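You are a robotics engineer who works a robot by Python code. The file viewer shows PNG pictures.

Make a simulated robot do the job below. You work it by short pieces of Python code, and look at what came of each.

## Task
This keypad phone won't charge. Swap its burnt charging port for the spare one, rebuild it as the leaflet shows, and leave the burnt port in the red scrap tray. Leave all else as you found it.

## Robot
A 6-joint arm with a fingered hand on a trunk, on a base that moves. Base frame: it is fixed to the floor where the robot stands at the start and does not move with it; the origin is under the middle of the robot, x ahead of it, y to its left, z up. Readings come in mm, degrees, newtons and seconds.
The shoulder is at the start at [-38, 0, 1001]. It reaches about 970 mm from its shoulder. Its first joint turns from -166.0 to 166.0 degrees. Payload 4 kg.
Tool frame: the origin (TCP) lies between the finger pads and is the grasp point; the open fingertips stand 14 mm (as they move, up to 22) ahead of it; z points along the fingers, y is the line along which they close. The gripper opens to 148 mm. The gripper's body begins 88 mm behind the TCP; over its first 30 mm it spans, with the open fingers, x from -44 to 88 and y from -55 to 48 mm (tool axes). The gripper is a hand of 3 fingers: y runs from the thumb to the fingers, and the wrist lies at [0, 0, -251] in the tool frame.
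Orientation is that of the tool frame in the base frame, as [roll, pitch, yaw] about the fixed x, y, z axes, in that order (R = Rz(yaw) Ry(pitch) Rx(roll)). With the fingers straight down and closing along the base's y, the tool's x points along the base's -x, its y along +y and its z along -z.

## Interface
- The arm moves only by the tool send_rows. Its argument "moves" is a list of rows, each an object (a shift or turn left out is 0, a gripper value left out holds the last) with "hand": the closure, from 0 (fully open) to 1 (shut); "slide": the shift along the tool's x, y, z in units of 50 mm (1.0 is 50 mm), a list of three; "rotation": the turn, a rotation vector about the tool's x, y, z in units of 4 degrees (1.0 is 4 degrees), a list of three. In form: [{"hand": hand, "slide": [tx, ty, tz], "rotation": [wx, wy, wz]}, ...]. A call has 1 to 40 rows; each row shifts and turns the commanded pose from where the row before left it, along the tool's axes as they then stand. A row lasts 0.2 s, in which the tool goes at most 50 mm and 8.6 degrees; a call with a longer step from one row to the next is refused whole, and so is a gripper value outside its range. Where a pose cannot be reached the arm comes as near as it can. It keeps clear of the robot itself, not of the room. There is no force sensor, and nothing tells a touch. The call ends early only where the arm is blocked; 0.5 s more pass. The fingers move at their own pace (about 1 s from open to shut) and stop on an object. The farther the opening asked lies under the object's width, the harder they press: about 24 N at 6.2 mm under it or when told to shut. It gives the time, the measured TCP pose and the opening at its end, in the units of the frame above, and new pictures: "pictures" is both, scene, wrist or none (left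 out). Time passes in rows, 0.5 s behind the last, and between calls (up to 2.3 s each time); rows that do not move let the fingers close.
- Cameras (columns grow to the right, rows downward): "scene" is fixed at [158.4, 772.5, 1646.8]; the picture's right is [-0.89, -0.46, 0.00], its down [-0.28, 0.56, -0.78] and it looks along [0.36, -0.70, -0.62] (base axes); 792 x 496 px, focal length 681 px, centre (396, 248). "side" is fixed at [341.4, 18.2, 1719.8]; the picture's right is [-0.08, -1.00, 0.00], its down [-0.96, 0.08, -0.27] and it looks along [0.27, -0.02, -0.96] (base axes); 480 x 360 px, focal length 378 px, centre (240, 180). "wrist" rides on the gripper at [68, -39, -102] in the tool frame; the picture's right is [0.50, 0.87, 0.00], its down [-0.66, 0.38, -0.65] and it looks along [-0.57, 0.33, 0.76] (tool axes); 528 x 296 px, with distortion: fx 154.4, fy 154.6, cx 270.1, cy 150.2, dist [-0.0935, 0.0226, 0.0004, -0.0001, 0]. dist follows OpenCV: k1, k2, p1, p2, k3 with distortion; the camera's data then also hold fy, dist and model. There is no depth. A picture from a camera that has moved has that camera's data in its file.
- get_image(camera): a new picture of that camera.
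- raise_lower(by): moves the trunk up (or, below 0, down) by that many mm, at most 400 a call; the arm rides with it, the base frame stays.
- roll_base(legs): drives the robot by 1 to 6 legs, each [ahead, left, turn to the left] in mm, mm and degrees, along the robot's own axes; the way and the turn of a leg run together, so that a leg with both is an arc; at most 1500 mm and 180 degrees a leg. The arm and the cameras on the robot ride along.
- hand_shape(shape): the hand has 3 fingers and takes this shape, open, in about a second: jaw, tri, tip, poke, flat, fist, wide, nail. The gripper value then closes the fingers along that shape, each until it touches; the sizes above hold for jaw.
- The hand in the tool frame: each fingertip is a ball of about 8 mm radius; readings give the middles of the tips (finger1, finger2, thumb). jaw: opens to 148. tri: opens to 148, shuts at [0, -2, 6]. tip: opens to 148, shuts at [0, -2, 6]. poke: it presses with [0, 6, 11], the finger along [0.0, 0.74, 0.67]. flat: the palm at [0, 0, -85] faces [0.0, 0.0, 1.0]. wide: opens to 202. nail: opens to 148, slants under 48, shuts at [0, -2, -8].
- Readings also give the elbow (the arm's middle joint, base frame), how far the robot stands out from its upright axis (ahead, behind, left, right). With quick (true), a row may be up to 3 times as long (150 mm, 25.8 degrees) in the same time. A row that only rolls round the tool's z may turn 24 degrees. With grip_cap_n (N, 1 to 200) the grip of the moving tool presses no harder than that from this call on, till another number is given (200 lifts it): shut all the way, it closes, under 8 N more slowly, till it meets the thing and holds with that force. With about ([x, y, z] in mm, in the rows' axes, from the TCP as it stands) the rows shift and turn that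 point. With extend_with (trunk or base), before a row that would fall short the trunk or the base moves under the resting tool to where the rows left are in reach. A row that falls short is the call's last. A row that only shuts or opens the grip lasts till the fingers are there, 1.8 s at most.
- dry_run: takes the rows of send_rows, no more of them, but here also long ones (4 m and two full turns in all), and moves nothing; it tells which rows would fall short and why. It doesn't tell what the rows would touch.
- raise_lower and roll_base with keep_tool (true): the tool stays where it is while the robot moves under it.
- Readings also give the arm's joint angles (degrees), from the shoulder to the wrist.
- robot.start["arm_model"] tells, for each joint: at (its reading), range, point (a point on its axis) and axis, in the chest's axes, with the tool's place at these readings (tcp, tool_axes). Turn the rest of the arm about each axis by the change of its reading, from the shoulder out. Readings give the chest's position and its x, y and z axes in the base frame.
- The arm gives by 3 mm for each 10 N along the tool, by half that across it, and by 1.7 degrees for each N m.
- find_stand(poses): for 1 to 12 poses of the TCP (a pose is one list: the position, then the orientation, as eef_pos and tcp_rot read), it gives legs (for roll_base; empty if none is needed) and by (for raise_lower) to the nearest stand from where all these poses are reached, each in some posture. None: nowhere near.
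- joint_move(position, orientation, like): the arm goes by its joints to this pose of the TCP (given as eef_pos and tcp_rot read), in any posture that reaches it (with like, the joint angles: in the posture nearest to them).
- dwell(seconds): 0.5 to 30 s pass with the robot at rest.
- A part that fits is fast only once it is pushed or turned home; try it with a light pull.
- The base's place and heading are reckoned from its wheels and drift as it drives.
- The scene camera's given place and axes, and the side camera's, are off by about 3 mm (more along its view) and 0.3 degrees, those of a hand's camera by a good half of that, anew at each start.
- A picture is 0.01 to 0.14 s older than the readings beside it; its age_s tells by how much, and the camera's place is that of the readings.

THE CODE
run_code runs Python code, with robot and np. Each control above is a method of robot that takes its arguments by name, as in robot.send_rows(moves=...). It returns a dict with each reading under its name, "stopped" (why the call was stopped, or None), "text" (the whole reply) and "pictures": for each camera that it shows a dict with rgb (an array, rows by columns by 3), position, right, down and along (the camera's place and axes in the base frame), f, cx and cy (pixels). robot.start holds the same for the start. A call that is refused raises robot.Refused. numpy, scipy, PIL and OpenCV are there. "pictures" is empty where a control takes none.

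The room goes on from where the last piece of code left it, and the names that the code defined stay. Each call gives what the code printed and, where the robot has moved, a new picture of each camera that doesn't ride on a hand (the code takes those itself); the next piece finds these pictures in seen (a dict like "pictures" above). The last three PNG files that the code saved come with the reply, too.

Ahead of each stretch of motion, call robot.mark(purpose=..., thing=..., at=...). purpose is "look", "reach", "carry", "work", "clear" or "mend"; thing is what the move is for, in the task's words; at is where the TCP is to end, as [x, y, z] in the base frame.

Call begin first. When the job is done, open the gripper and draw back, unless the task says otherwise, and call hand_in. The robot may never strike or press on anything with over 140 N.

Request:
begin()

```text
The code runs in /workdir/runs/start0.
clock: 0.0
eef_pos: [312.9, -263.3, 1016.4]
tcp_rot: [-180.0, 0.0, -180.0]
grip_width: 148.2
shape: jaw
fingertips: [[70.5, 41.5, 5.6], [-70.4, 41.3, 5.5], [0.2, -82.4, 5.9]]
joint angles: [42.0, 1.5, 0.0, 101.8, 8.1, 68.5, -134.5]
elbow: [70.9, -32.8, 1359.6]
trunk travel left (down, up): [-150.0, 167.0]
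robot x, y, heading: [0.6, 2.8, -0.3]
stands out: [396.0, 316.0, 348.0, 354.0]
chest position: [-66.9, 0.8, 1006.2]
chest axes: [[0.9806, 0.0, -0.196], [0.0, 1.0, 0.0], [0.196, 0.0, 0.9806]]
at 0 s; pictures: scene, side
```

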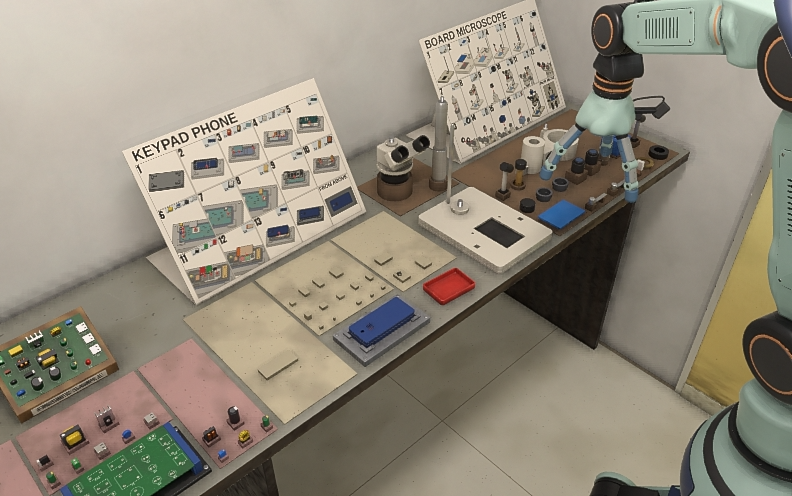

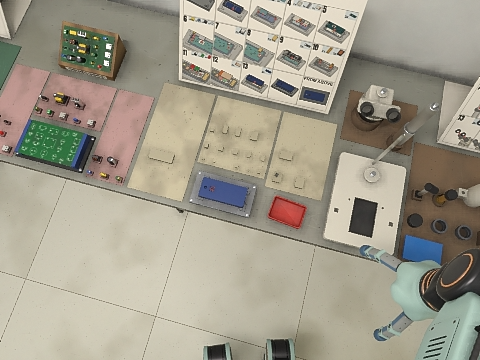

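```python
from PIL import Image
import cv2, json
s=robot.start
print({k:v for k,v in s.items() if k not in('pictures','text')})
print(s['text'])
for k,p in s['pictures'].items():
    print(k,{a:b for a,b in p.items() if a!='rgb'},p['rgb'].shape)
def crop(im,box,sc,name):
    x0,y0,x1,y1=box
    c=cv2.resize(im[y0:y1,x0:x1],None,fx=sc,fy=sc,interpolation=cv2.INTER_CUBIC)
    Image.fromarray(c).save(name)
im=s['pictures']['scene']['rgb']
crop(im,(110,70,380,310),5,'leaf.png')
crop(im,(240,200,500,400),5,'work.png')
w=robot.get_image(camera='wrist')
print(w.keys())
Image.fromarray(w['pictures']['wrist']['rgb']).resize((1056,592),Image.BICUBIC).save('w.png')
print({a:b for a,b in w['pictures']['wrist'].items() if a!='rgb'})
```

```text
{'stopped': None, 'clock': 0.0, 'eef_pos': [312.9, -263.3, 1016.4], 'tcp_rot': [-180.0, 0.0, -180.0], 'grip_width': 148.2, 'shape': 'jaw', 'fingertips': [[70.5, 41.5, 5.6], [-70.4, 41.3, 5.5], [0.2, -82.4, 5.9]], 'joint angles': [42.0, 1.5, 0.0, 101.8, 8.1, 68.5, -134.5], 'elbow': [70.9, -32.8, 1359.6], 'trunk travel left (down, up)': [-150.0, 167.0], 'robot x, y, heading': [0.6, 2.8, -0.3], 'stands out': [396.0, 316.0, 348.0, 354.0], 'chest position': [-66.9, 0.8, 1006.2], 'chest axes': [[0.9806, 0.0, -0.196], [0.0, 1.0, 0.0], [0.196, 0.0, 0.9806]], 'arm_model': {'at': [42.02, 1.51, 0.0, 101.77, 8.12, 68.47, -134.45], 'range': [[-164.0, 164.0], [-84.0, 118.0], [0.0, 0.0], [2.0, 147.0], [-164.0, 164.0], [-115.0, 115.0], [-172.0, 172.0]], 'point': [[30.0, 0.0, -167.5], [30.0, 0.0, 0.0], [32.2, -2.0, 112.3], [65.6, -32.0, 373.3], [152.0, -109.9, 384.9], [322.0, -263.0, 330.9], [335.7, -263.0, 262.3]], 'axis': [[0.0, 0.0, -1.0], [0.6694, 0.7429, 0.0], [0.0, 0.0, 0.0], [0.6694, 0.7429, 0.0], [0.7231, -0.6515, -0.2297], [0.6867, 0.7138, 0.1374], [0.1962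, 0.0, -0.9806]], 'slides': [False, False, False, False, False, False, False], 'tcp': [371.1, -263.0, 85.1], 'tool_axes': [[-0.9806, 0.0001, -0.1962], [0.0, 1.0, 0.0], [0.1962, 0.0, -0.9806]]}}
clock: 0.0
eef_pos: [312.9, -263.3, 1016.4]
tcp_rot: [-180.0, 0.0, -180.0]
grip_width: 148.2
shape: jaw
fingertips: [[70.5, 41.5, 5.6], [-70.4, 41.3, 5.5], [0.2, -82.4, 5.9]]
joint angles: [42.0, 1.5, 0.0, 101.8, 8.1, 68.5, -134.5]
elbow: [70.9, -32.8, 1359.6]
trunk travel left (down, up): [-150.0, 167.0]
robot x, y, heading: [0.6, 2.8, -0.3]
stands out: [396.0, 316.0, 348.0, 354.0]
chest position: [-66.9, 0.8, 1006.2]
chest axes: [[0.9806, 0.0, -0.196], [0.0, 1.0, 0.0], [0.196, 0.0, 0.9806]]
scene {'position': array([ 158.4,  772.5, 1646.8]), 'right': array([-0.8903, -0.4553,  0.    ]), 'down': array([-0.2845,  0.5564, -0.7807]), 'along': array([ 0.3555, -0.6951, -0.6249]), 'f': 681.4, 'cx': 396.0, 'cy': 248.0, 'age_s': 0.096} (496, 792, 3)
wrist {'position': array([ 247.2, -301.2, 1119.4]), 'right': array([-0.4995,  0.8664, -0.001 ]), 'down': array([0.6553, 0.3785, 0.6537]), 'along': array([ 0.5668,  0.3259, -0.7568]), 'f': 154.4, 'cx': 270.1, 'cy': 150.2, 'fy': 154.6, 'dist': array([-0.0935,  0.0226,  0.0004, -0.0001,  0.    ]), 'model': 'radial', 'age_s': 0.102} (296, 528, 3)
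side {'position': array([ 341.4,   18.2, 1719.8]), 'right': array([-0.0794, -0.9968,  0.    ]), 'down': array([-0.9591,  0.0764, -0.2726]), 'along': array([ 0.2718, -0.0217, -0.9621]), 'f': 377.6, 'cx': 240.0, 'cy': 180.0, 'age_s': 0.089} (360, 480, 3)
dict_keys(['stopped', 'text', 'taken', 'pictures'])
{'position': array([ 247.2, -301.2, 1119.4]), 'right': array([-0.4995,  0.8664, -0.001 ]), 'down': array([0.6553, 0.3785, 0.6537]), 'along': array([ 0.5668,  0.3259, -0.7568]), 'f': 154.4, 'cx': 270.1, 'cy': 150.2, 'fy': 154.6, 'dist': array([-0.0935,  0.0226,  0.0004, -0.0001,  0.    ]), 'model': 'radial', 'age_s': 0.102}
at 0 s; pictures: leaf.png, work.png, w.png
```

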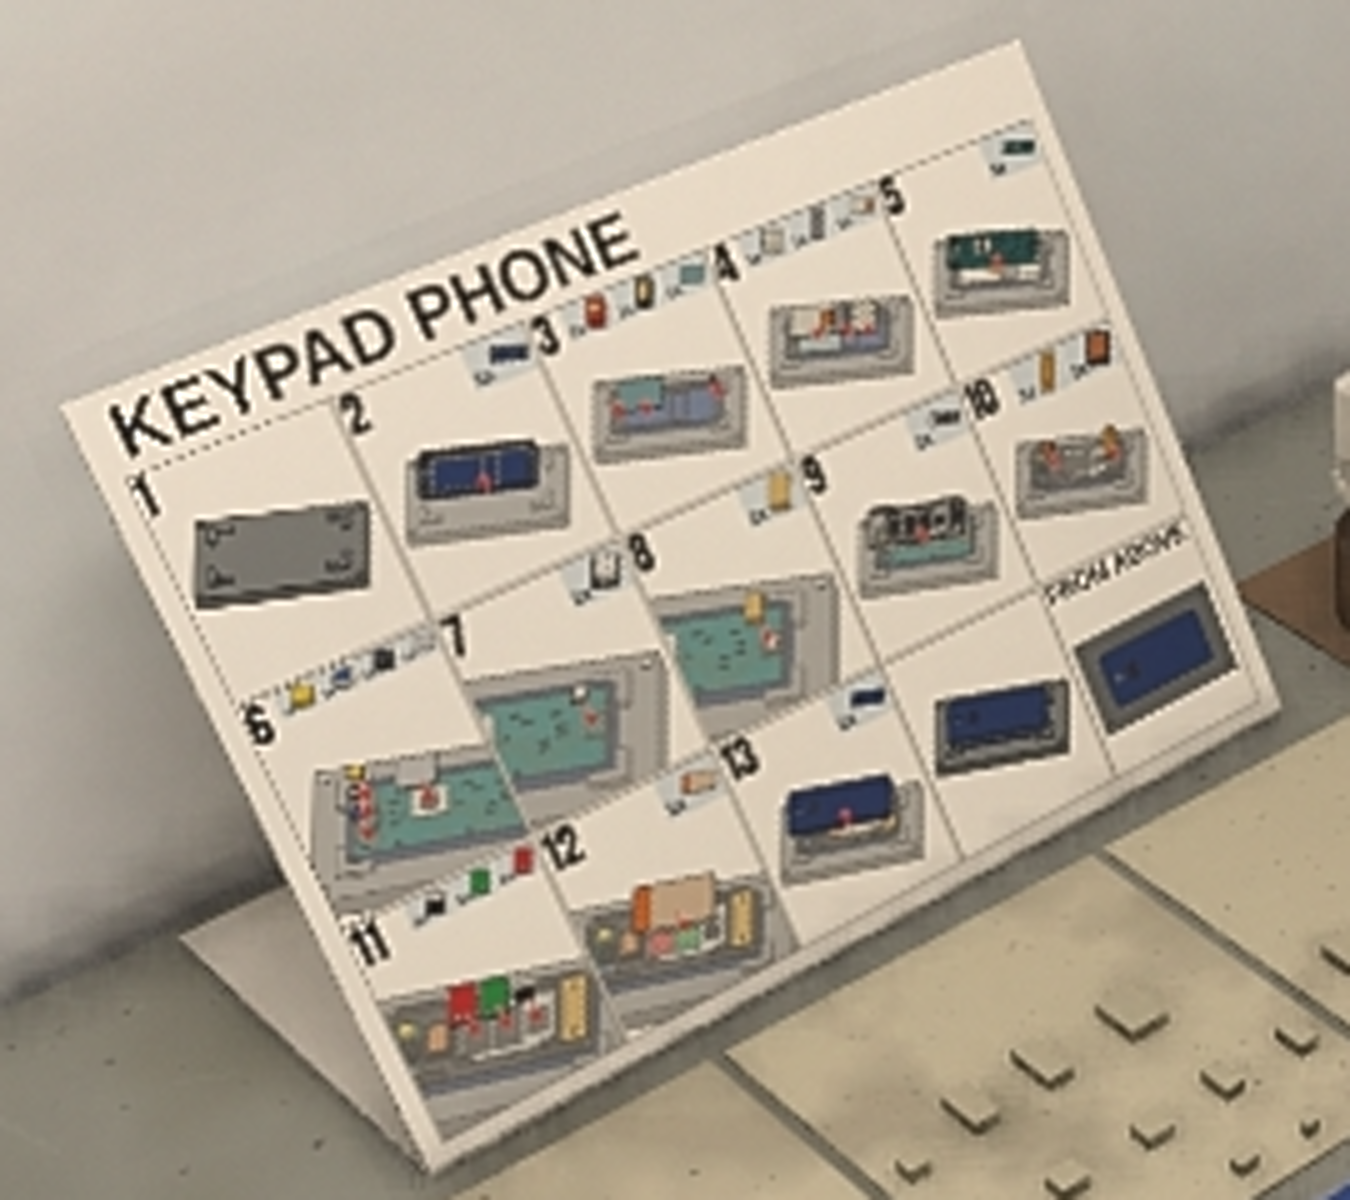

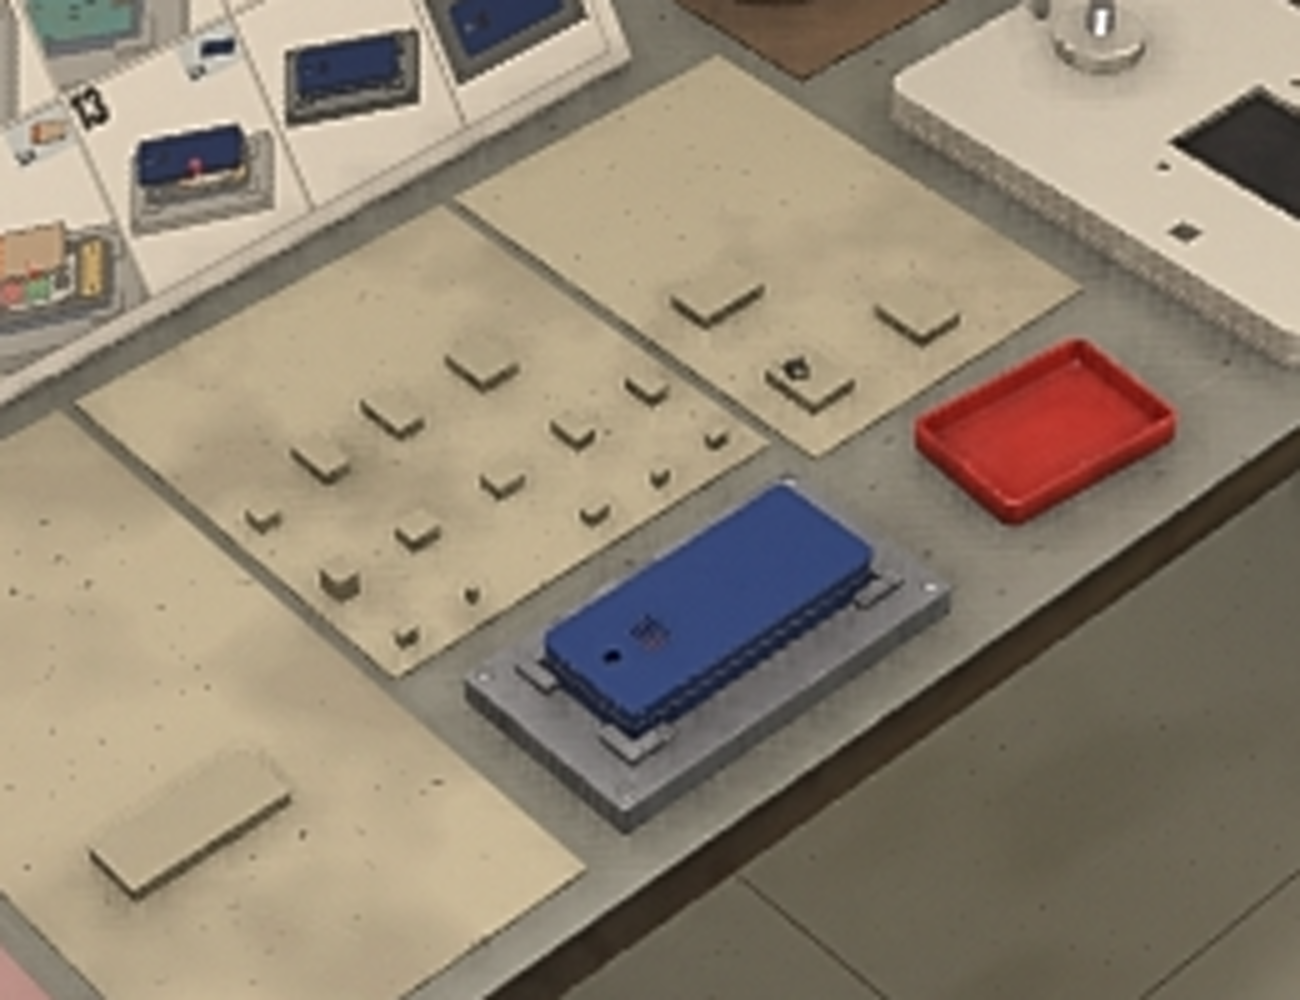

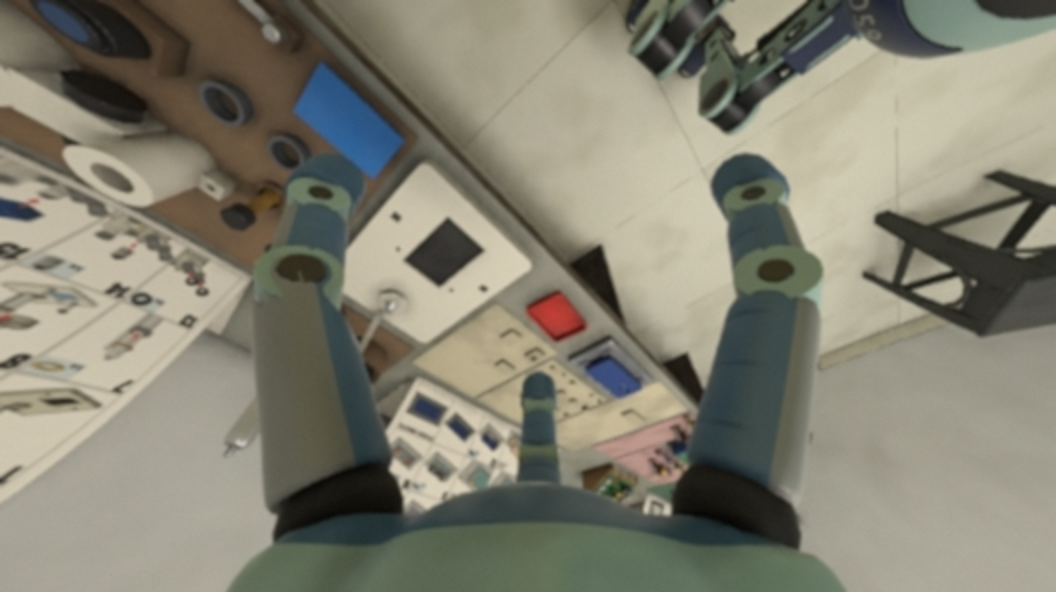

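```python
def grab(cam,n=8):
    ims=[];p=None
    for i in range(n):
        p=robot.get_image(camera=cam)['pictures'][cam]
        ims.append(p['rgb'].astype(np.float32))
    p=dict(p); p['std']=float(np.std(ims,axis=0).mean()); p['avg']=np.mean(ims,axis=0); p['rgb']=np.clip(p['avg']+.5,0,255).astype(np.uint8)
    return p
sc=grab('scene',10); sd=grab('side',10)
print(sc['std'],sd['std'])
src=np.float32([[110+62/5,70+405/5],[110+1020/5,70+40/5],[110+1280/5,70+710/5],[110+432/5,70+1170/5]])
dst=np.float32([[0,0],[1600,0],[1600,1200],[0,1200]])
H=cv2.getPerspectiveTransform(src,dst)
Image.fromarray(cv2.warpPerspective(sc['rgb'],H,(1600,1200),flags=cv2.INTER_LANCZOS4)).save('leaf.png')
crop(sd['rgb'],(170,0,370,120),7,'leaf2.png')
crop(sd['rgb'],(120,80,350,240),6,'work.png')
```

```text
0.7058742642402649 0.7291901707649231
at 0 s; pictures: leaf.png, leaf2.png, work.png
```

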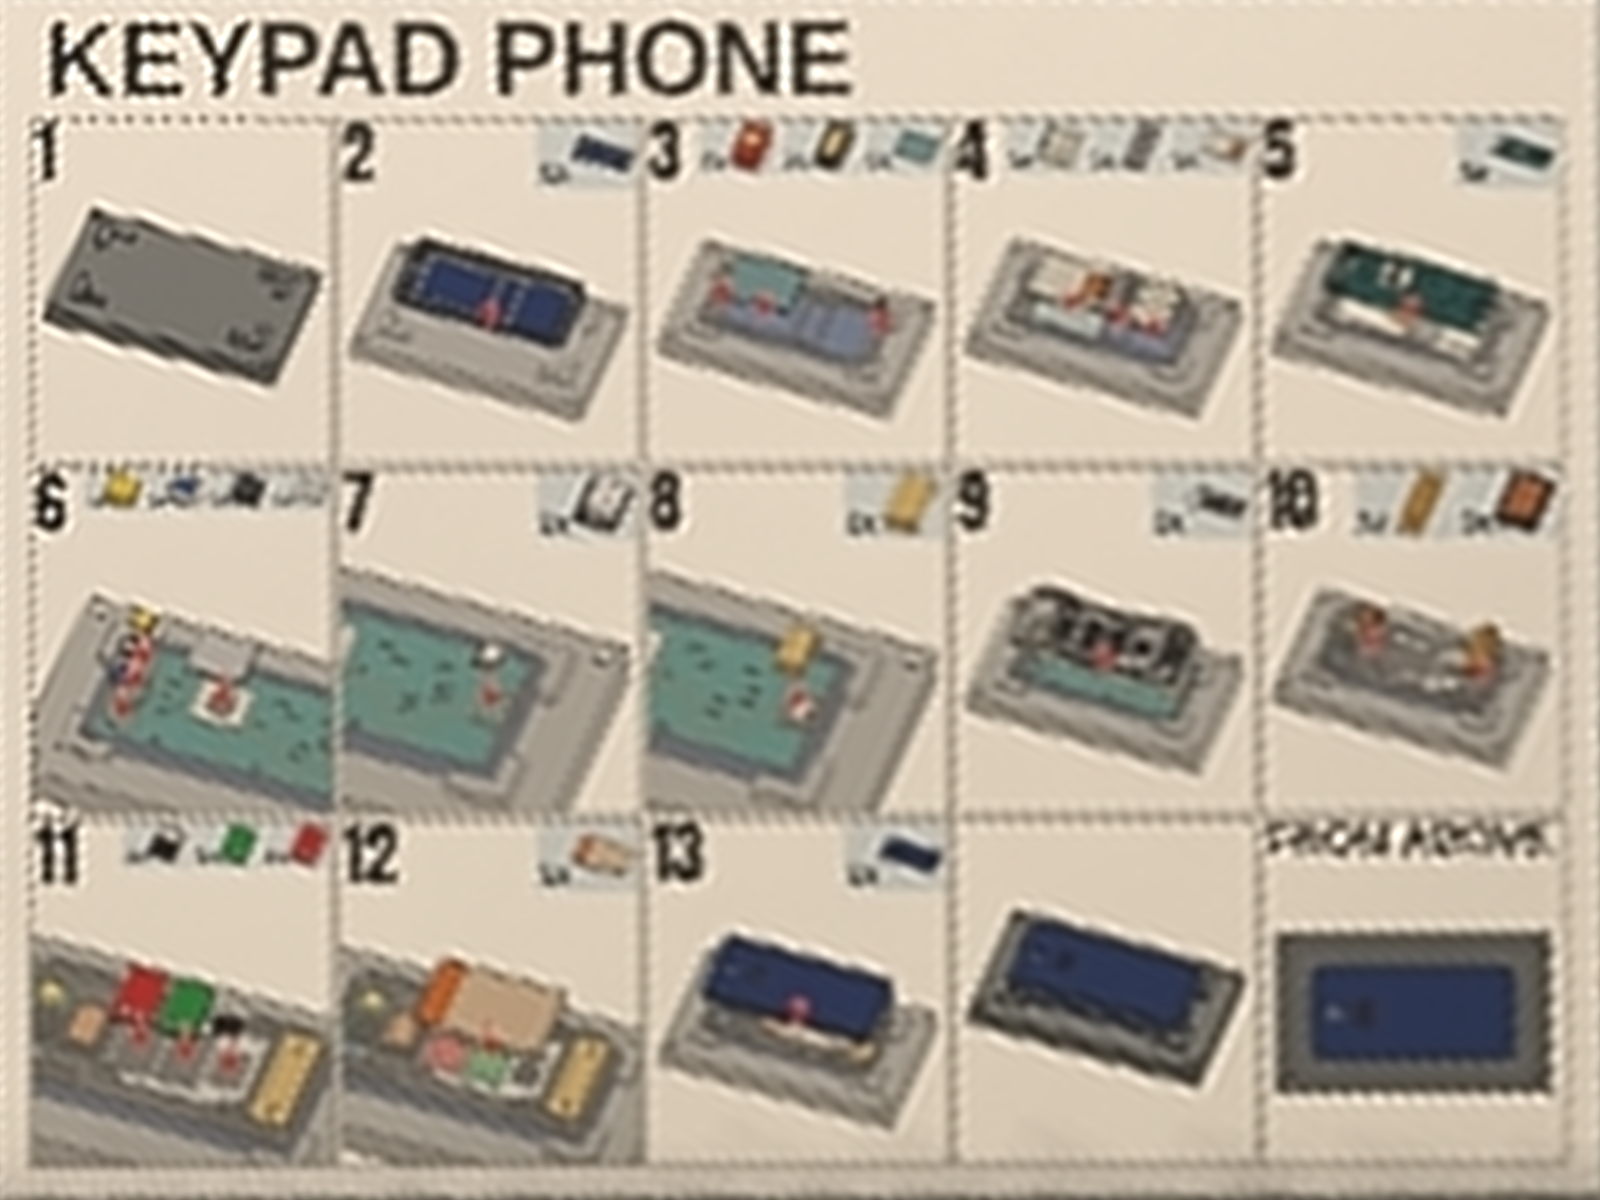

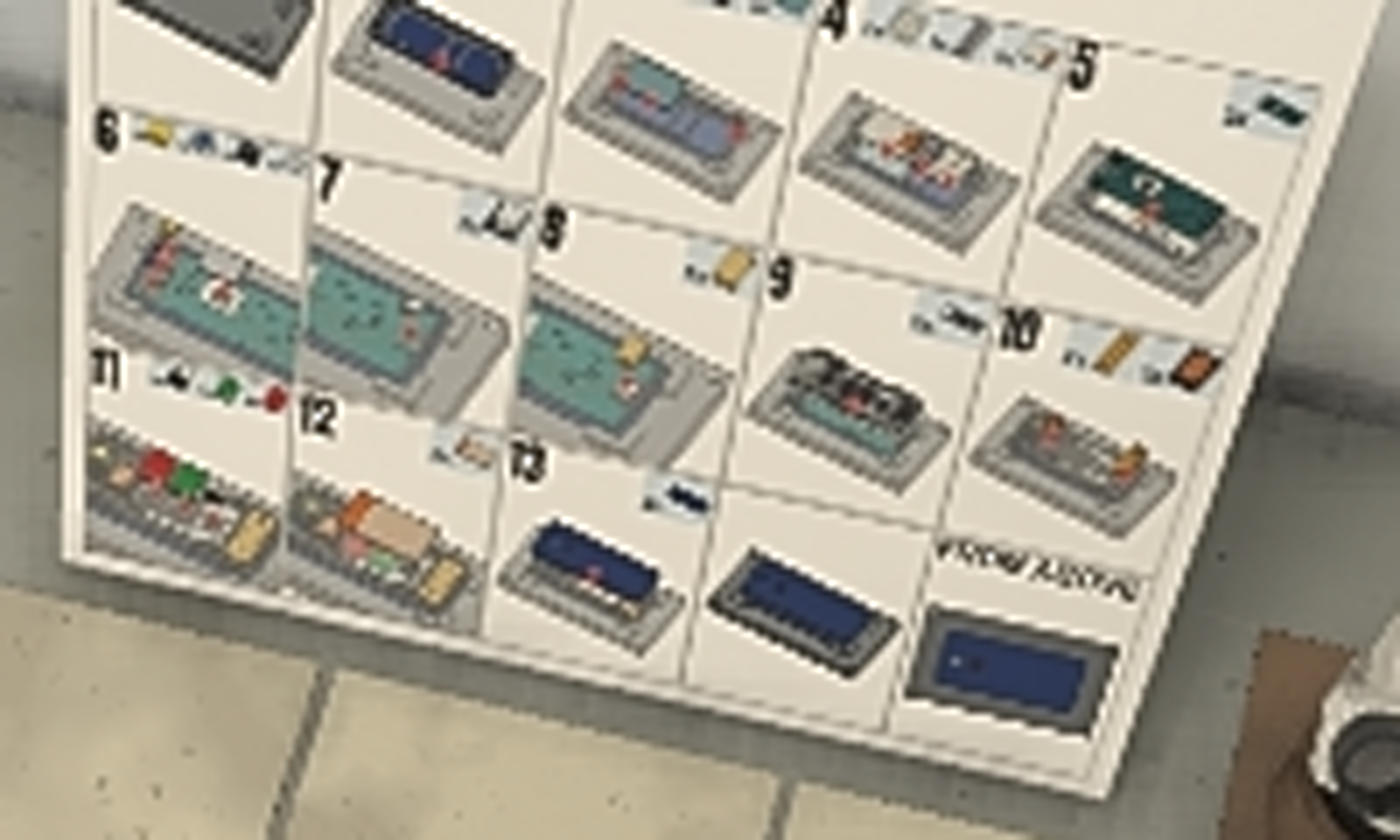

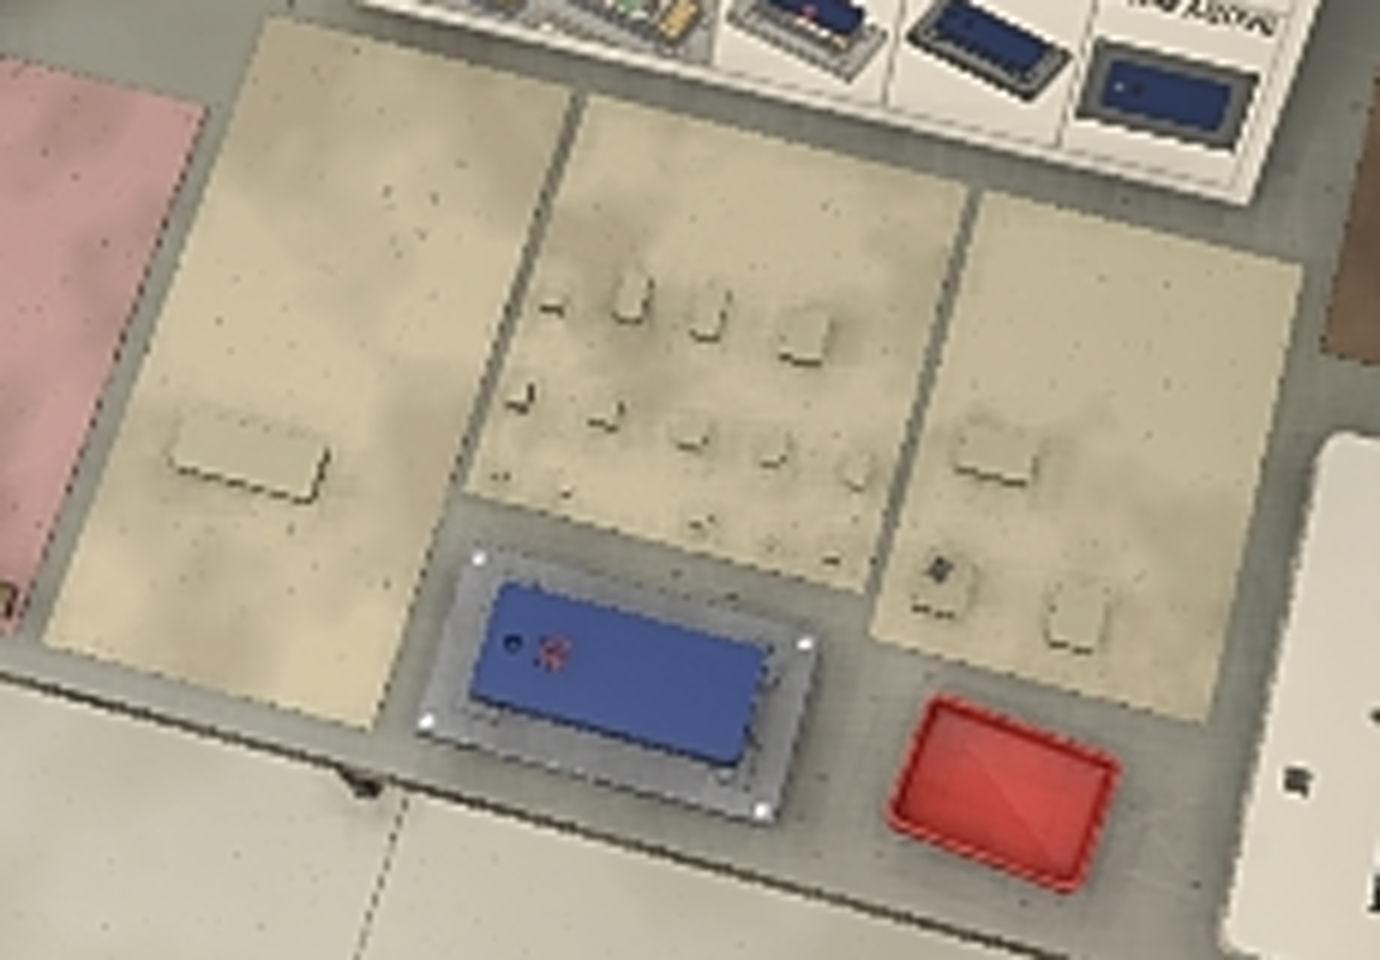

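```python
from scipy.spatial.transform import Rotation as Rot
from scipy.optimize import least_squares
np.set_printoptions(precision=2,suppress=True,linewidth=160)
def camR(p):
    M=np.array([p['right'],p['down'],p['along']],float)
    u,_,vt=np.linalg.svd(M); return u@vt
def proj(p,X):
    X=np.asarray(X,float); c=(X-np.asarray(p['position']))@camR(p).T
    x=c[...,0]/c[...,2]; y=c[...,1]/c[...,2]
    if 'dist' in p:
        k1,k2,p1,p2,k3=p['dist']; r2=x*x+y*y; d=1+k1*r2+k2*r2*r2+k3*r2**3
        x,y=x*d+2*p1*x*y+p2*(r2+2*x*x), y*d+p1*(r2+2*y*y)+2*p2*x*y
    return np.stack([p['f']*x+p['cx'],p.get('fy',p['f'])*y+p['cy']],-1)
def ray(p,uv):
    x=(uv[0]-p['cx'])/p['f']; y=(uv[1]-p['cy'])/p.get('fy',p['f'])
    if 'dist' in p:
        k1,k2,p1,p2,k3=p['dist']; x0,y0=x,y
        for i in range(40):
            r2=x*x+y*y; d=1+k1*r2+k2*r2*r2+k3*r2**3
            x=(x0-(2*p1*x*y+p2*(r2+2*x*x)))/d; y=(y0-(p1*(r2+2*y*y)+2*p2*x*y))/d
    v=camR(p).T@np.array([x,y,1.]); return v/np.linalg.norm(v)
def onz(p,uv,z):
    v=ray(p,uv); o=np.asarray(p['position']); return o+v*(z-o[2])/v[2]
def tri(obs):
    A=np.zeros((3,3));b=np.zeros(3)
    for p,uv in obs:
        v=ray(p,uv);P=np.eye(3)-np.outer(v,v);A+=P;b+=P@np.asarray(p['position'])
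    X=np.linalg.solve(A,b)
    return X,[np.round(proj(p,X)-uv,2) for p,uv in obs]
SD=lambda x,y:(120+x/6,80+y/6); SC=lambda x,y:(240+x/5,200+y/5)
prs={'s1':((478,558),(485,677)),'s2':((805,643),(790,481)),'s3':((763,810),(931,588)),'s4':((427,721),(627,797)),
'camhole':((513,643),(612,656)),'spare':((938,570),(796,369)),'matR_fr':((1207,722),(1082,290)),'matR_fl':((868,635),(818,457)),'matM_fl':((464,492),(398,679)),'matL_fr':((373,730),(586,868)),'matR_br':((1303,267),(717,55)),'matM_bl':((588,95),(76,404))}
P={}
for k,(a,b) in prs.items():
    X,e=tri([(sd,SD(*a)),(sc,SC(*b))]);P[k]=X;print(k,X,e)
for a,b in (('s1','s2'),('s4','s3'),('s4','s1'),('s3','s2'),('matM_bl','matR_br')):
    d=P[b]-P[a];print(a,b,np.linalg.norm(d),np.degrees(np.arctan2(d[1],d[0])))
```

```text
s1 [621.12  96.53 808.03] [array([0.53, 1.56]), array([-2.27, -0.88])]
s2 [573.03 -37.06 808.75] [array([0.55, 1.67]), array([-2.29, -0.77])]
s3 [505.41 -13.79 804.96] [array([0.52, 1.59]), array([-2.24, -0.65])]
s4 [552.72 121.08 806.65] [array([0.57, 1.73]), array([-2.59, -0.9 ])]
camhole [578.65  82.7  825.13] [array([0.51, 1.54]), array([-2.23, -0.81])]
spare [600.55 -95.78 806.42] [array([0.57, 1.73]), array([-2.3 , -0.79])]
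matR_fr [ 528.99 -202.74  793.16] [array([0.68, 1.93]), array([-2.5 , -0.66])]
matR_fl [576.46 -64.71 797.04] [array([0.66, 2.01]), array([-2.74, -0.91])]
matM_fl [654.06 101.84 796.82] [array([0.59, 1.73]), array([-2.52, -1.03])]
matL_fr [554.11 145.18 795.32] [array([0.47, 1.42]), array([-2.17, -0.76])]
matR_br [ 727.85 -271.51  799.08] [array([0.57, 1.82]), array([-2.18, -0.88])]
matM_bl [837.    36.83 798.95] [array([0.55, 1.69]), array([-2.24, -1.16])]
s1 s2 141.98173751324924 -109.79745216477981
s4 s3 142.9378339377883 -109.32932225264776
s4 s1 72.68312085056505 -19.74384540358796
s3 s2 71.60909704621913 -18.987197657151206
matM_bl matR_br 327.090094016573 -109.49410446963284
at 0 s; pictures: none, as the robot has not moved
```

```python
import time
TH=np.radians(-109.5)
U=np.array([np.cos(TH),np.sin(TH),0]);V=np.array([-np.sin(TH),np.cos(TH),0]);Z=np.array([0,0,1.])
O=np.array([563.,41.5,0])
def T(u,v,z): return O+U*u+V*v+Z*z
def iT(X):
    d=np.asarray(X,float)-O; return np.stack([d@U,d@V,d[...,2]],-1)
def RA(yaw=0):  # tool down, y along +v, turned ccw by yaw
    return Rot.from_euler('z',yaw,degrees=True).as_matrix()@np.column_stack([-U,V,-Z])
def Rof(r): return Rot.from_euler('xyz',r['tcp_rot'],degrees=True).as_matrix()
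CMD={'p':np.array(s['eef_pos'],float),'R':Rof(s),'h':0.0}
LAST=s
def mkrows(poses,p=None,R=None):
    p=CMD['p'].copy() if p is None else p; R=CMD['R'].copy() if R is None else R
    rows=[]
    for q,Q,h in poses:
        row={'slide':[float(x) for x in R.T@(q-p)/50],'rotation':[float(x) for x in Rot.from_matrix(R.T@Q).as_rotvec(degrees=True)/4]}
        if h is not None: row['hand']=float(h)
        rows.append(row);p,R=q,Q
    return rows
def ease(n):
    t=np.arange(1,n+1)/n; return (1-np.cos(np.pi*t))/2
def line(q,Q=None,h=None,n=None,vmax=40,wmax=8,start=None,lin=False):
    p,R,h0=start if start is not None else (CMD['p'],CMD['R'],CMD['h'])
    Q=R if Q is None else Q; q=np.asarray(q,float)
    rv=Rot.from_matrix(R.T@Q).as_rotvec()
    k=1 if lin else np.pi/2
    if n is None: n=int(max(1,np.ceil(k*np.linalg.norm(q-p)/vmax),np.ceil(k*np.degrees(np.linalg.norm(rv))/wmax)))
    ts=np.arange(1,n+1)/n if lin else ease(n)
    return [(p+(q-p)*t,R@Rot.from_rotvec(rv*t).as_matrix(),None if h is None else (h0 if h0 is not None else h)+(h-(h0 if h0 is not None else h))*t) for t in ts]
def show(r):
    R=Rof(r); e=Rot.from_matrix(R@CMD['R'].T).as_rotvec(degrees=True)
    print('t',r['clock'],'T',iT(r['eef_pos']),'err',iT(r['eef_pos'])-iT(CMD['p']),'rot err',np.array([e@U,e@V,e[2]]),'w',r['grip_width'],'tips',r['fingertips'],'stop',r['stopped'])
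def run(poses,**kw):
    global LAST
    r=robot.send_rows(moves=mkrows(poses),**kw)
    CMD['p'],CMD['R']=poses[-1][0].copy(),poses[-1][1].copy()
    hs=[x[2] for x in poses if x[2] is not None]
    if hs: CMD['h']=hs[-1]
    LAST=r; show(r)
    if r['stopped']: print(r['text'])
    return r
LOG={}
def snap(name,n=6,fixed=True):
    d={'w':grab('wrist',n),'r':{k:v for k,v in LAST.items() if k!='pictures'},'cmd':dict(CMD)}
    if fixed: d['sc']=grab('scene',3); d['sd']=grab('side',3)
    LOG[name]=d; return d['w']
LOG['start']={'w':grab('wrist',8),'r':s,'cmd':dict(CMD),'sc':sc,'sd':sd}
for k in P: print(k,iT(P[k]))
pl=line(T(0,11,930),RA(),0.3)
print(len(pl)); print(robot.dry_run(moves=mkrows(pl))['text'])
print(tri([(sd,(436,106)),(sc,(441,97))]), tri([(sd,(372,174)),(sc,(459,205))]))
crop(sc['rgb'],(520,60,690,220),6,'a.png'); crop(sd['rgb'],(340,220,480,360),6,'b.png')
for tip in s['fingertips']:
    X=np.array(s['eef_pos'])+Rof(s)@np.array(tip); print(proj(sc,X),proj(sd,X),proj(LOG['start']['w'],X))
```

```text
s1 [-71.27  36.41 808.03]
s2 [ 70.71  35.68 808.75]
s3 [ 71.35 -35.83 804.96]
s4 [-71.58 -36.26 806.65]
camhole [-44.06   1.   825.13]
spare [116.87  81.23 806.42]
matR_fr [241.59  49.47 793.16]
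matR_fl [ 95.63  48.14 797.04]
matM_fl [-87.28  65.69 796.82]
matL_fr [-94.76 -42.99 795.32]
matR_br [240.03 259.88 799.08]
matM_bl [-87.06 259.84 798.95]
22
every row is in reach
fingertips at the last pose, as now bent (base frame): [[636.0, 91.0, 925.0], [589.0, -43.0, 925.0], [497.0, 65.0, 925.0]]
(array([ 662.47, -410.47, 1017.09]), [array([0.37, 1.13]), array([-1.11, -0.41])]) (array([ 578.72, -329.37,  825.47]), [array([0.66, 1.81]), array([-2.19, -0.61])])
[626.26 198.91] [381.27 334.32] [369.3   88.81]
[543.28 177.53] [367.61 252.82] [270.72 190.26]
[602.  154.2] [441.94 286.83] [170.82  87.22]
at 0 s; pictures: scene, side, a.png, b.png
```

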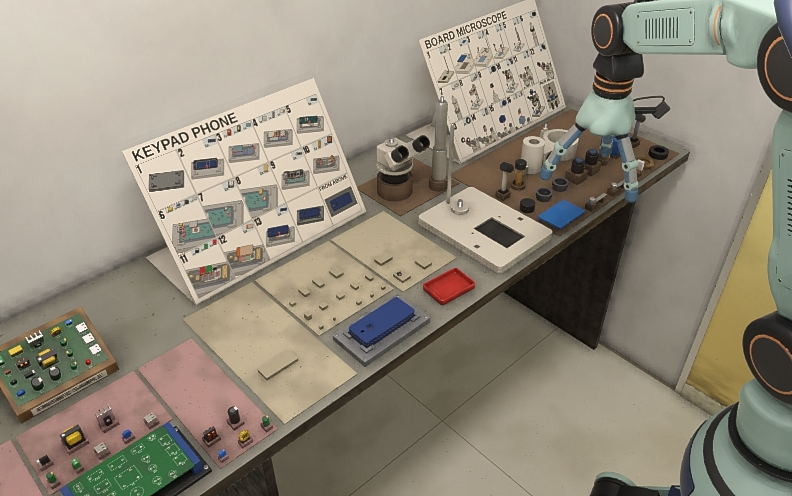

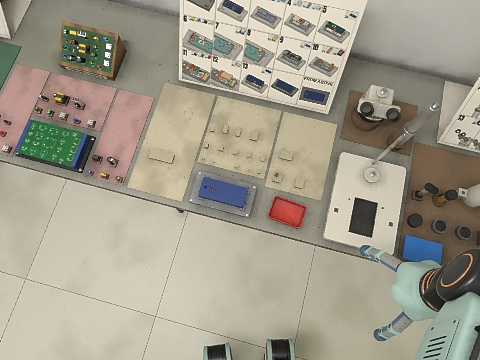

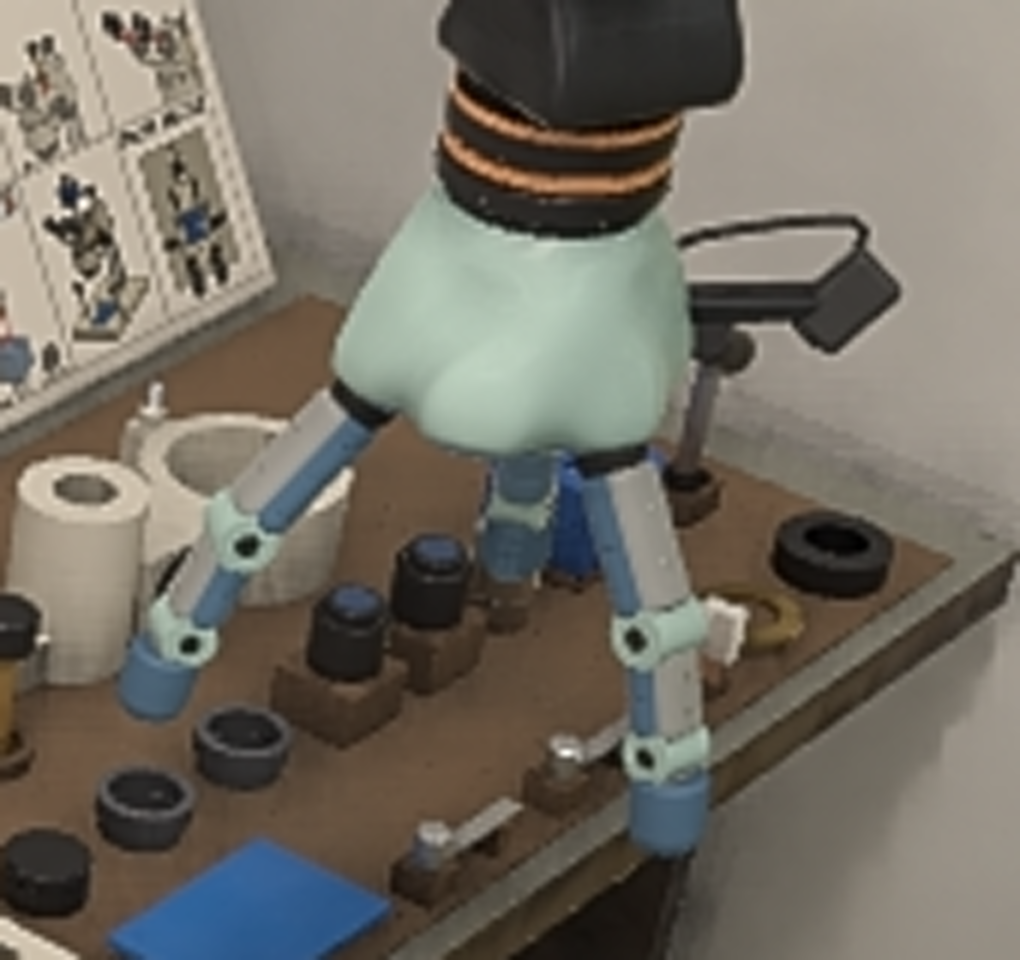

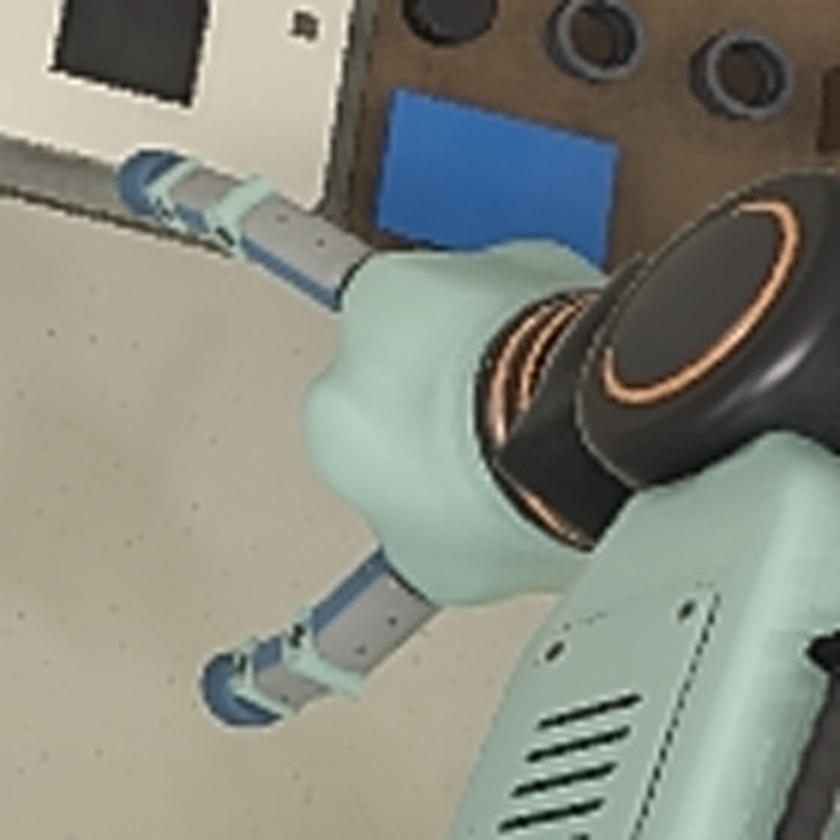

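```python
robot.mark(purpose='reach',thing='back cover of the phone',at=[float(x) for x in T(0,11,900)])
r=run(line(T(75,-15,925),RA(25),0.22))
w=snap('a1'); Image.fromarray(cv2.resize(w['rgb'],None,fx=3,fy=3,interpolation=cv2.INTER_CUBIC)).save('a.png')
print(r['joint angles'],r['chest position'])
r=run(line(T(0,11,885),RA(0),0.33))
w=snap('a2'); Image.fromarray(cv2.resize(w['rgb'],None,fx=3,fy=3,interpolation=cv2.INTER_CUBIC)).save('b.png')
print(r['joint angles'],r['chest position'])
```

```text
t 3.9 T [ 74.52 -15.41 925.2 ] err [-0.48 -0.41  0.2 ] rot err [-0.  -0.  -0.1] w 113.7 tips [[56.6, 32.5, 5.6], [-56.3, 33.3, 5.9], [-0.1, -65.8, 5.4]] stop None
[2.6, 21.6, 0.0, 83.2, 0.6, 63.9, -8.3] [-67.0, 0.8, 1006.2]
t 5.4 T [ -0.53  11.38 885.6 ] err [-0.53  0.38  0.6 ] rot err [ 0.   0.1 -0.1] w 98.1 tips [[49.0, 28.3, 6.1], [-49.8, 28.2, 6.7], [-0.2, -57.5, 6.5]] stop None
[-3.8, 31.8, 0.0, 71.9, -0.7, 64.9, 23.6] [-67.0, 0.8, 1006.2]
at 5 s; pictures: scene, side, a.png, b.png
```

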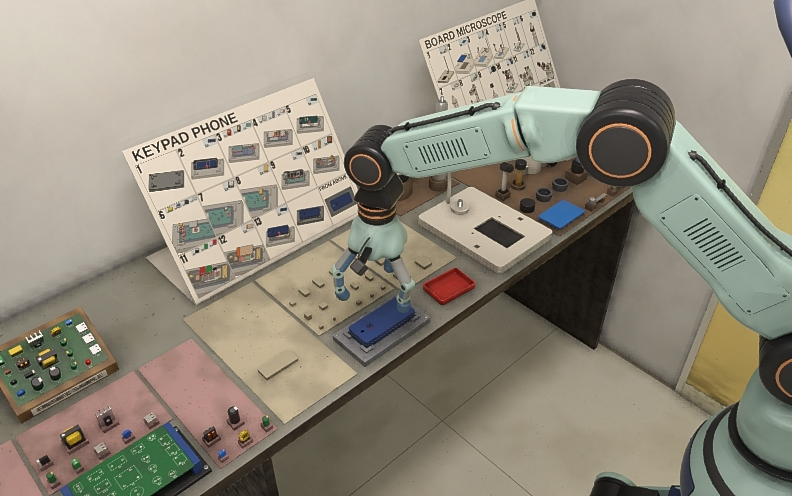

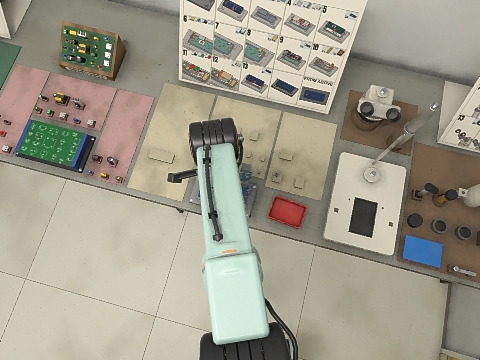

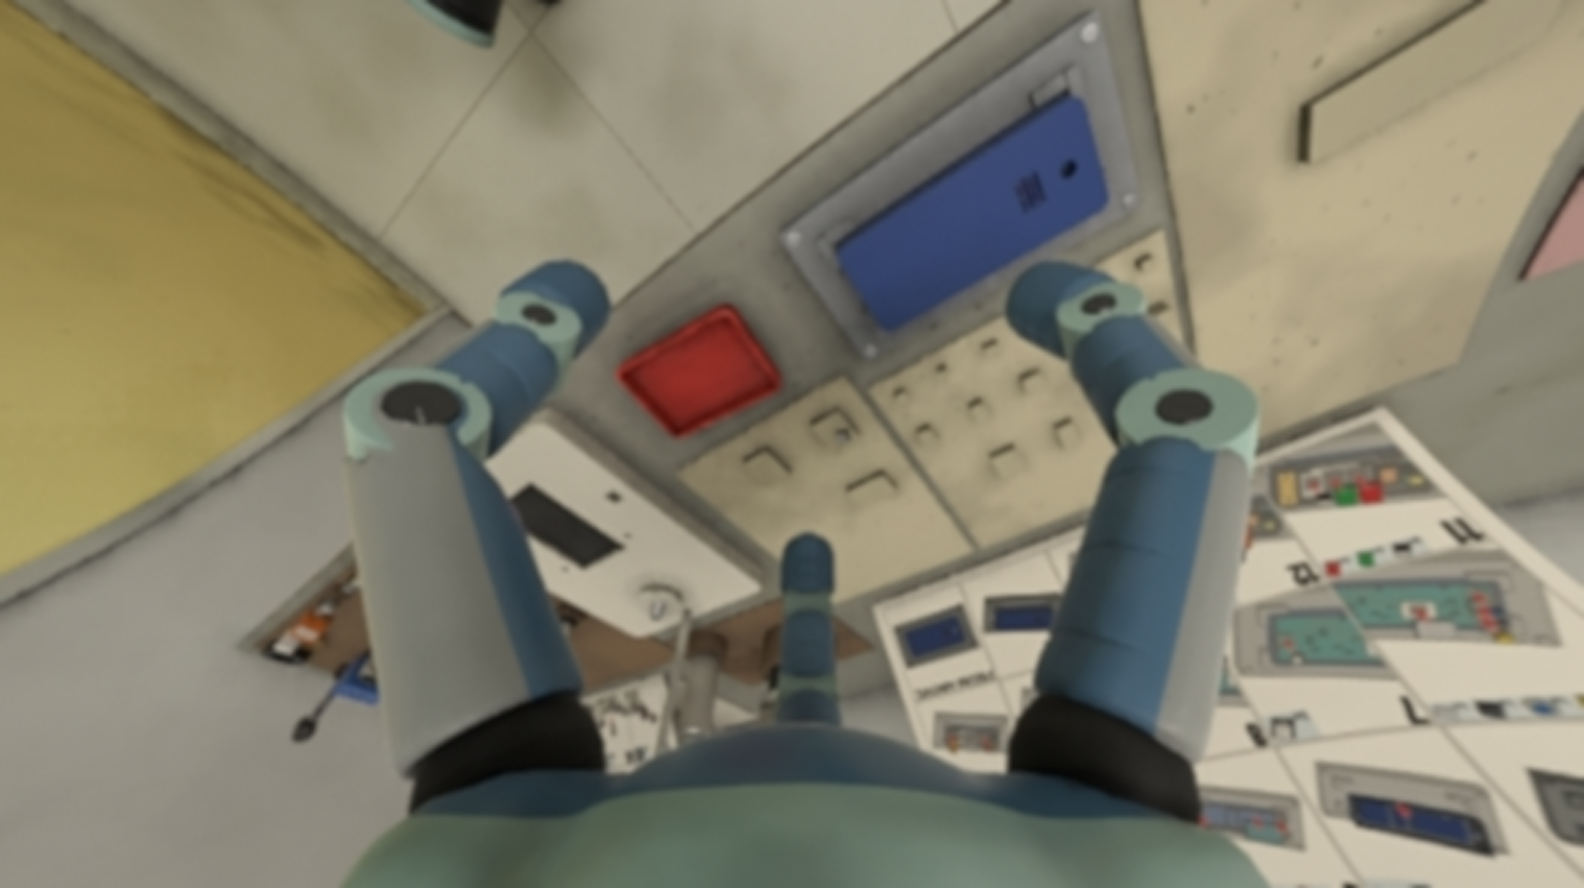

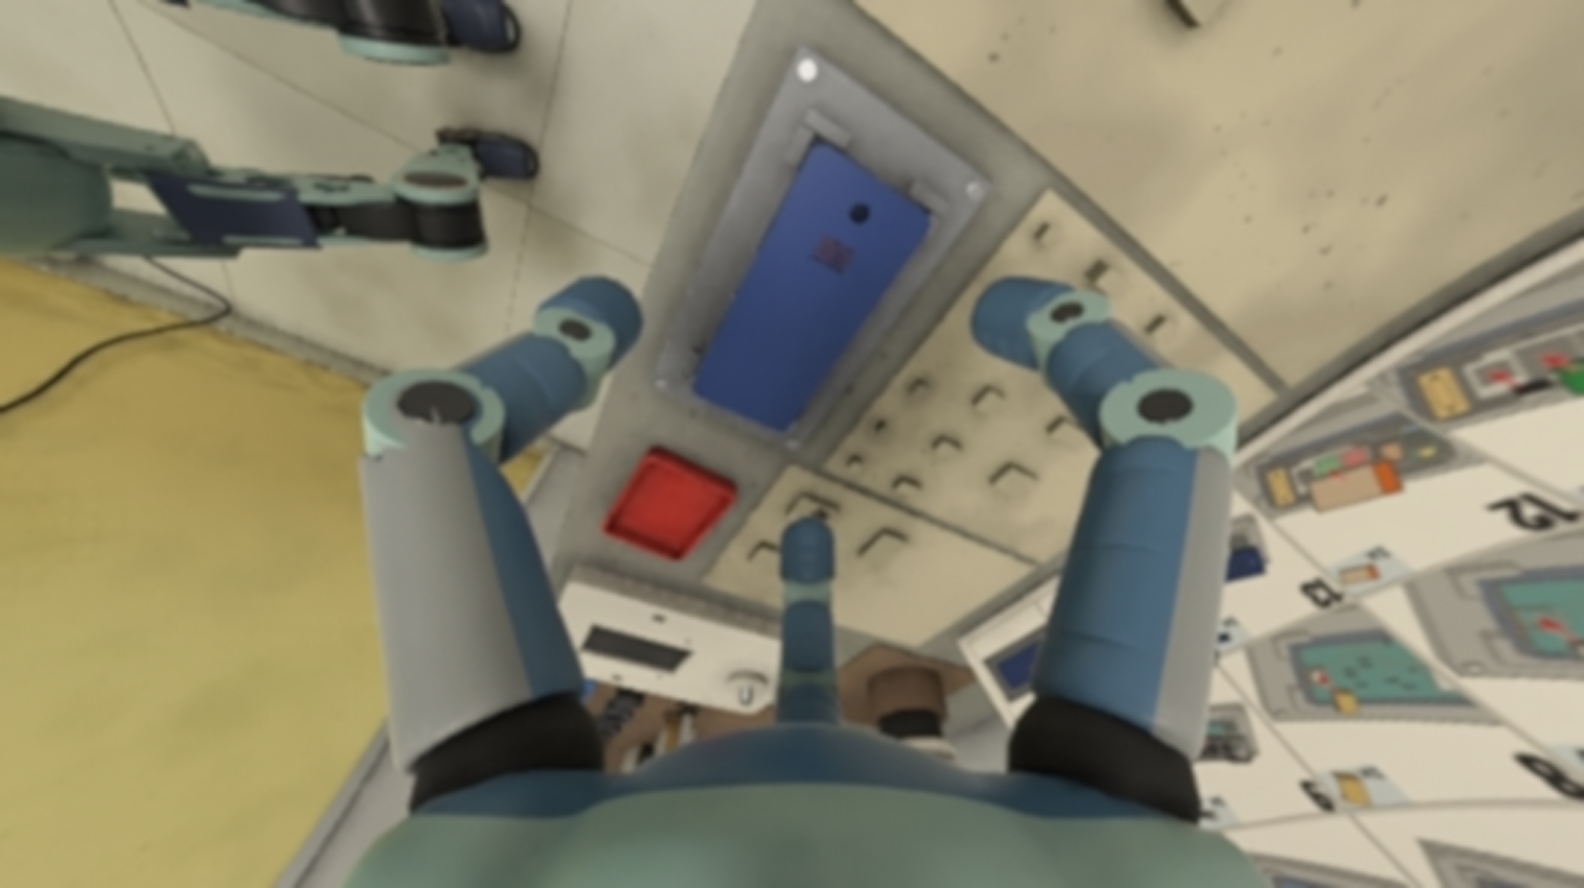

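```python
t0=time.time(); w=snap('a2',40); print(time.time()-t0,w['std'])
def deconv(im,sig=0.9,nsr=0.004):
    im=np.asarray(im,np.float32); pad=16
    a=cv2.copyMakeBorder(im,pad,pad,pad,pad,cv2.BORDER_REFLECT)
    fy=np.fft.fftfreq(a.shape[0])[:,None];fx=np.fft.rfftfreq(a.shape[1])[None]
    Hh=np.exp(-2*np.pi**2*sig**2*(fx**2+fy**2)); G=Hh*(1+nsr)/(Hh**2+nsr)
    o=np.stack([np.fft.irfft2(np.fft.rfft2(a[...,c])*G,a.shape[:2]) for c in range(3)],-1)
    return o[pad:-pad,pad:-pad].astype(np.float32)
def u8(a): return np.clip(a+.5,0,255).astype(np.uint8)
def save(a,name): Image.fromarray(u8(np.asarray(a,np.float32))).save(name)
def ortho(p,z,ur,vr,res=8,img=None,grid=10,off=0.5):
    us=np.arange(ur[0],ur[1],1/res)+.5/res; vs=np.arange(vr[1],vr[0],-1/res)-.5/res
    uu,vv=np.meshgrid(us,vs); X=O+uu[...,None]*U+vv[...,None]*V+z*Z
    q=(proj(p,X)-off).astype(np.float32)
    o=cv2.remap(p['avg'] if img is None else img,q[...,0],q[...,1],cv2.INTER_LANCZOS4)
    o=u8(o)
    if grid:
        for u in np.arange(np.ceil(ur[0]/grid)*grid,ur[1],grid):
            x=int((u-ur[0])*res); cv2.line(o,(x,0),(x,8),(255,255,0),1); cv2.putText(o,'%g'%u,(x-8,20),0,.4,(255,255,0),1)
            for v in np.arange(np.ceil(vr[0]/grid)*grid,vr[1],grid):
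                y=int((vr[1]-v)*res); cv2.drawMarker(o,(x,y),(255,255,0),cv2.MARKER_CROSS,5,1)
        for v in np.arange(np.ceil(vr[0]/grid)*grid,vr[1],grid):
            y=int((vr[1]-v)*res); cv2.putText(o,'%g'%v,(0,y+4),0,.4,(255,255,0),1)
    return o
outs=[]
for sg in (0.7,0.9,1.1):
    d=deconv(w['avg'],sg); outs.append(cv2.resize(d[5:160,210:340],None,fx=4,fy=4,interpolation=cv2.INTER_LANCZOS4))
save(np.hstack(outs),'a.png')
a=ortho(w,825,(-85,85),(-45,45),8,deconv(w['avg'])); b=ortho(LOG['a1']['w'],825,(-85,85),(-45,45),8,deconv(LOG['a1']['w']['avg'],.9,.01))
save(np.vstack([a,b]),'b.png')
```

```text
12.803108215332031 5.176847457885742
at 5 s; pictures: a.png, b.png
```

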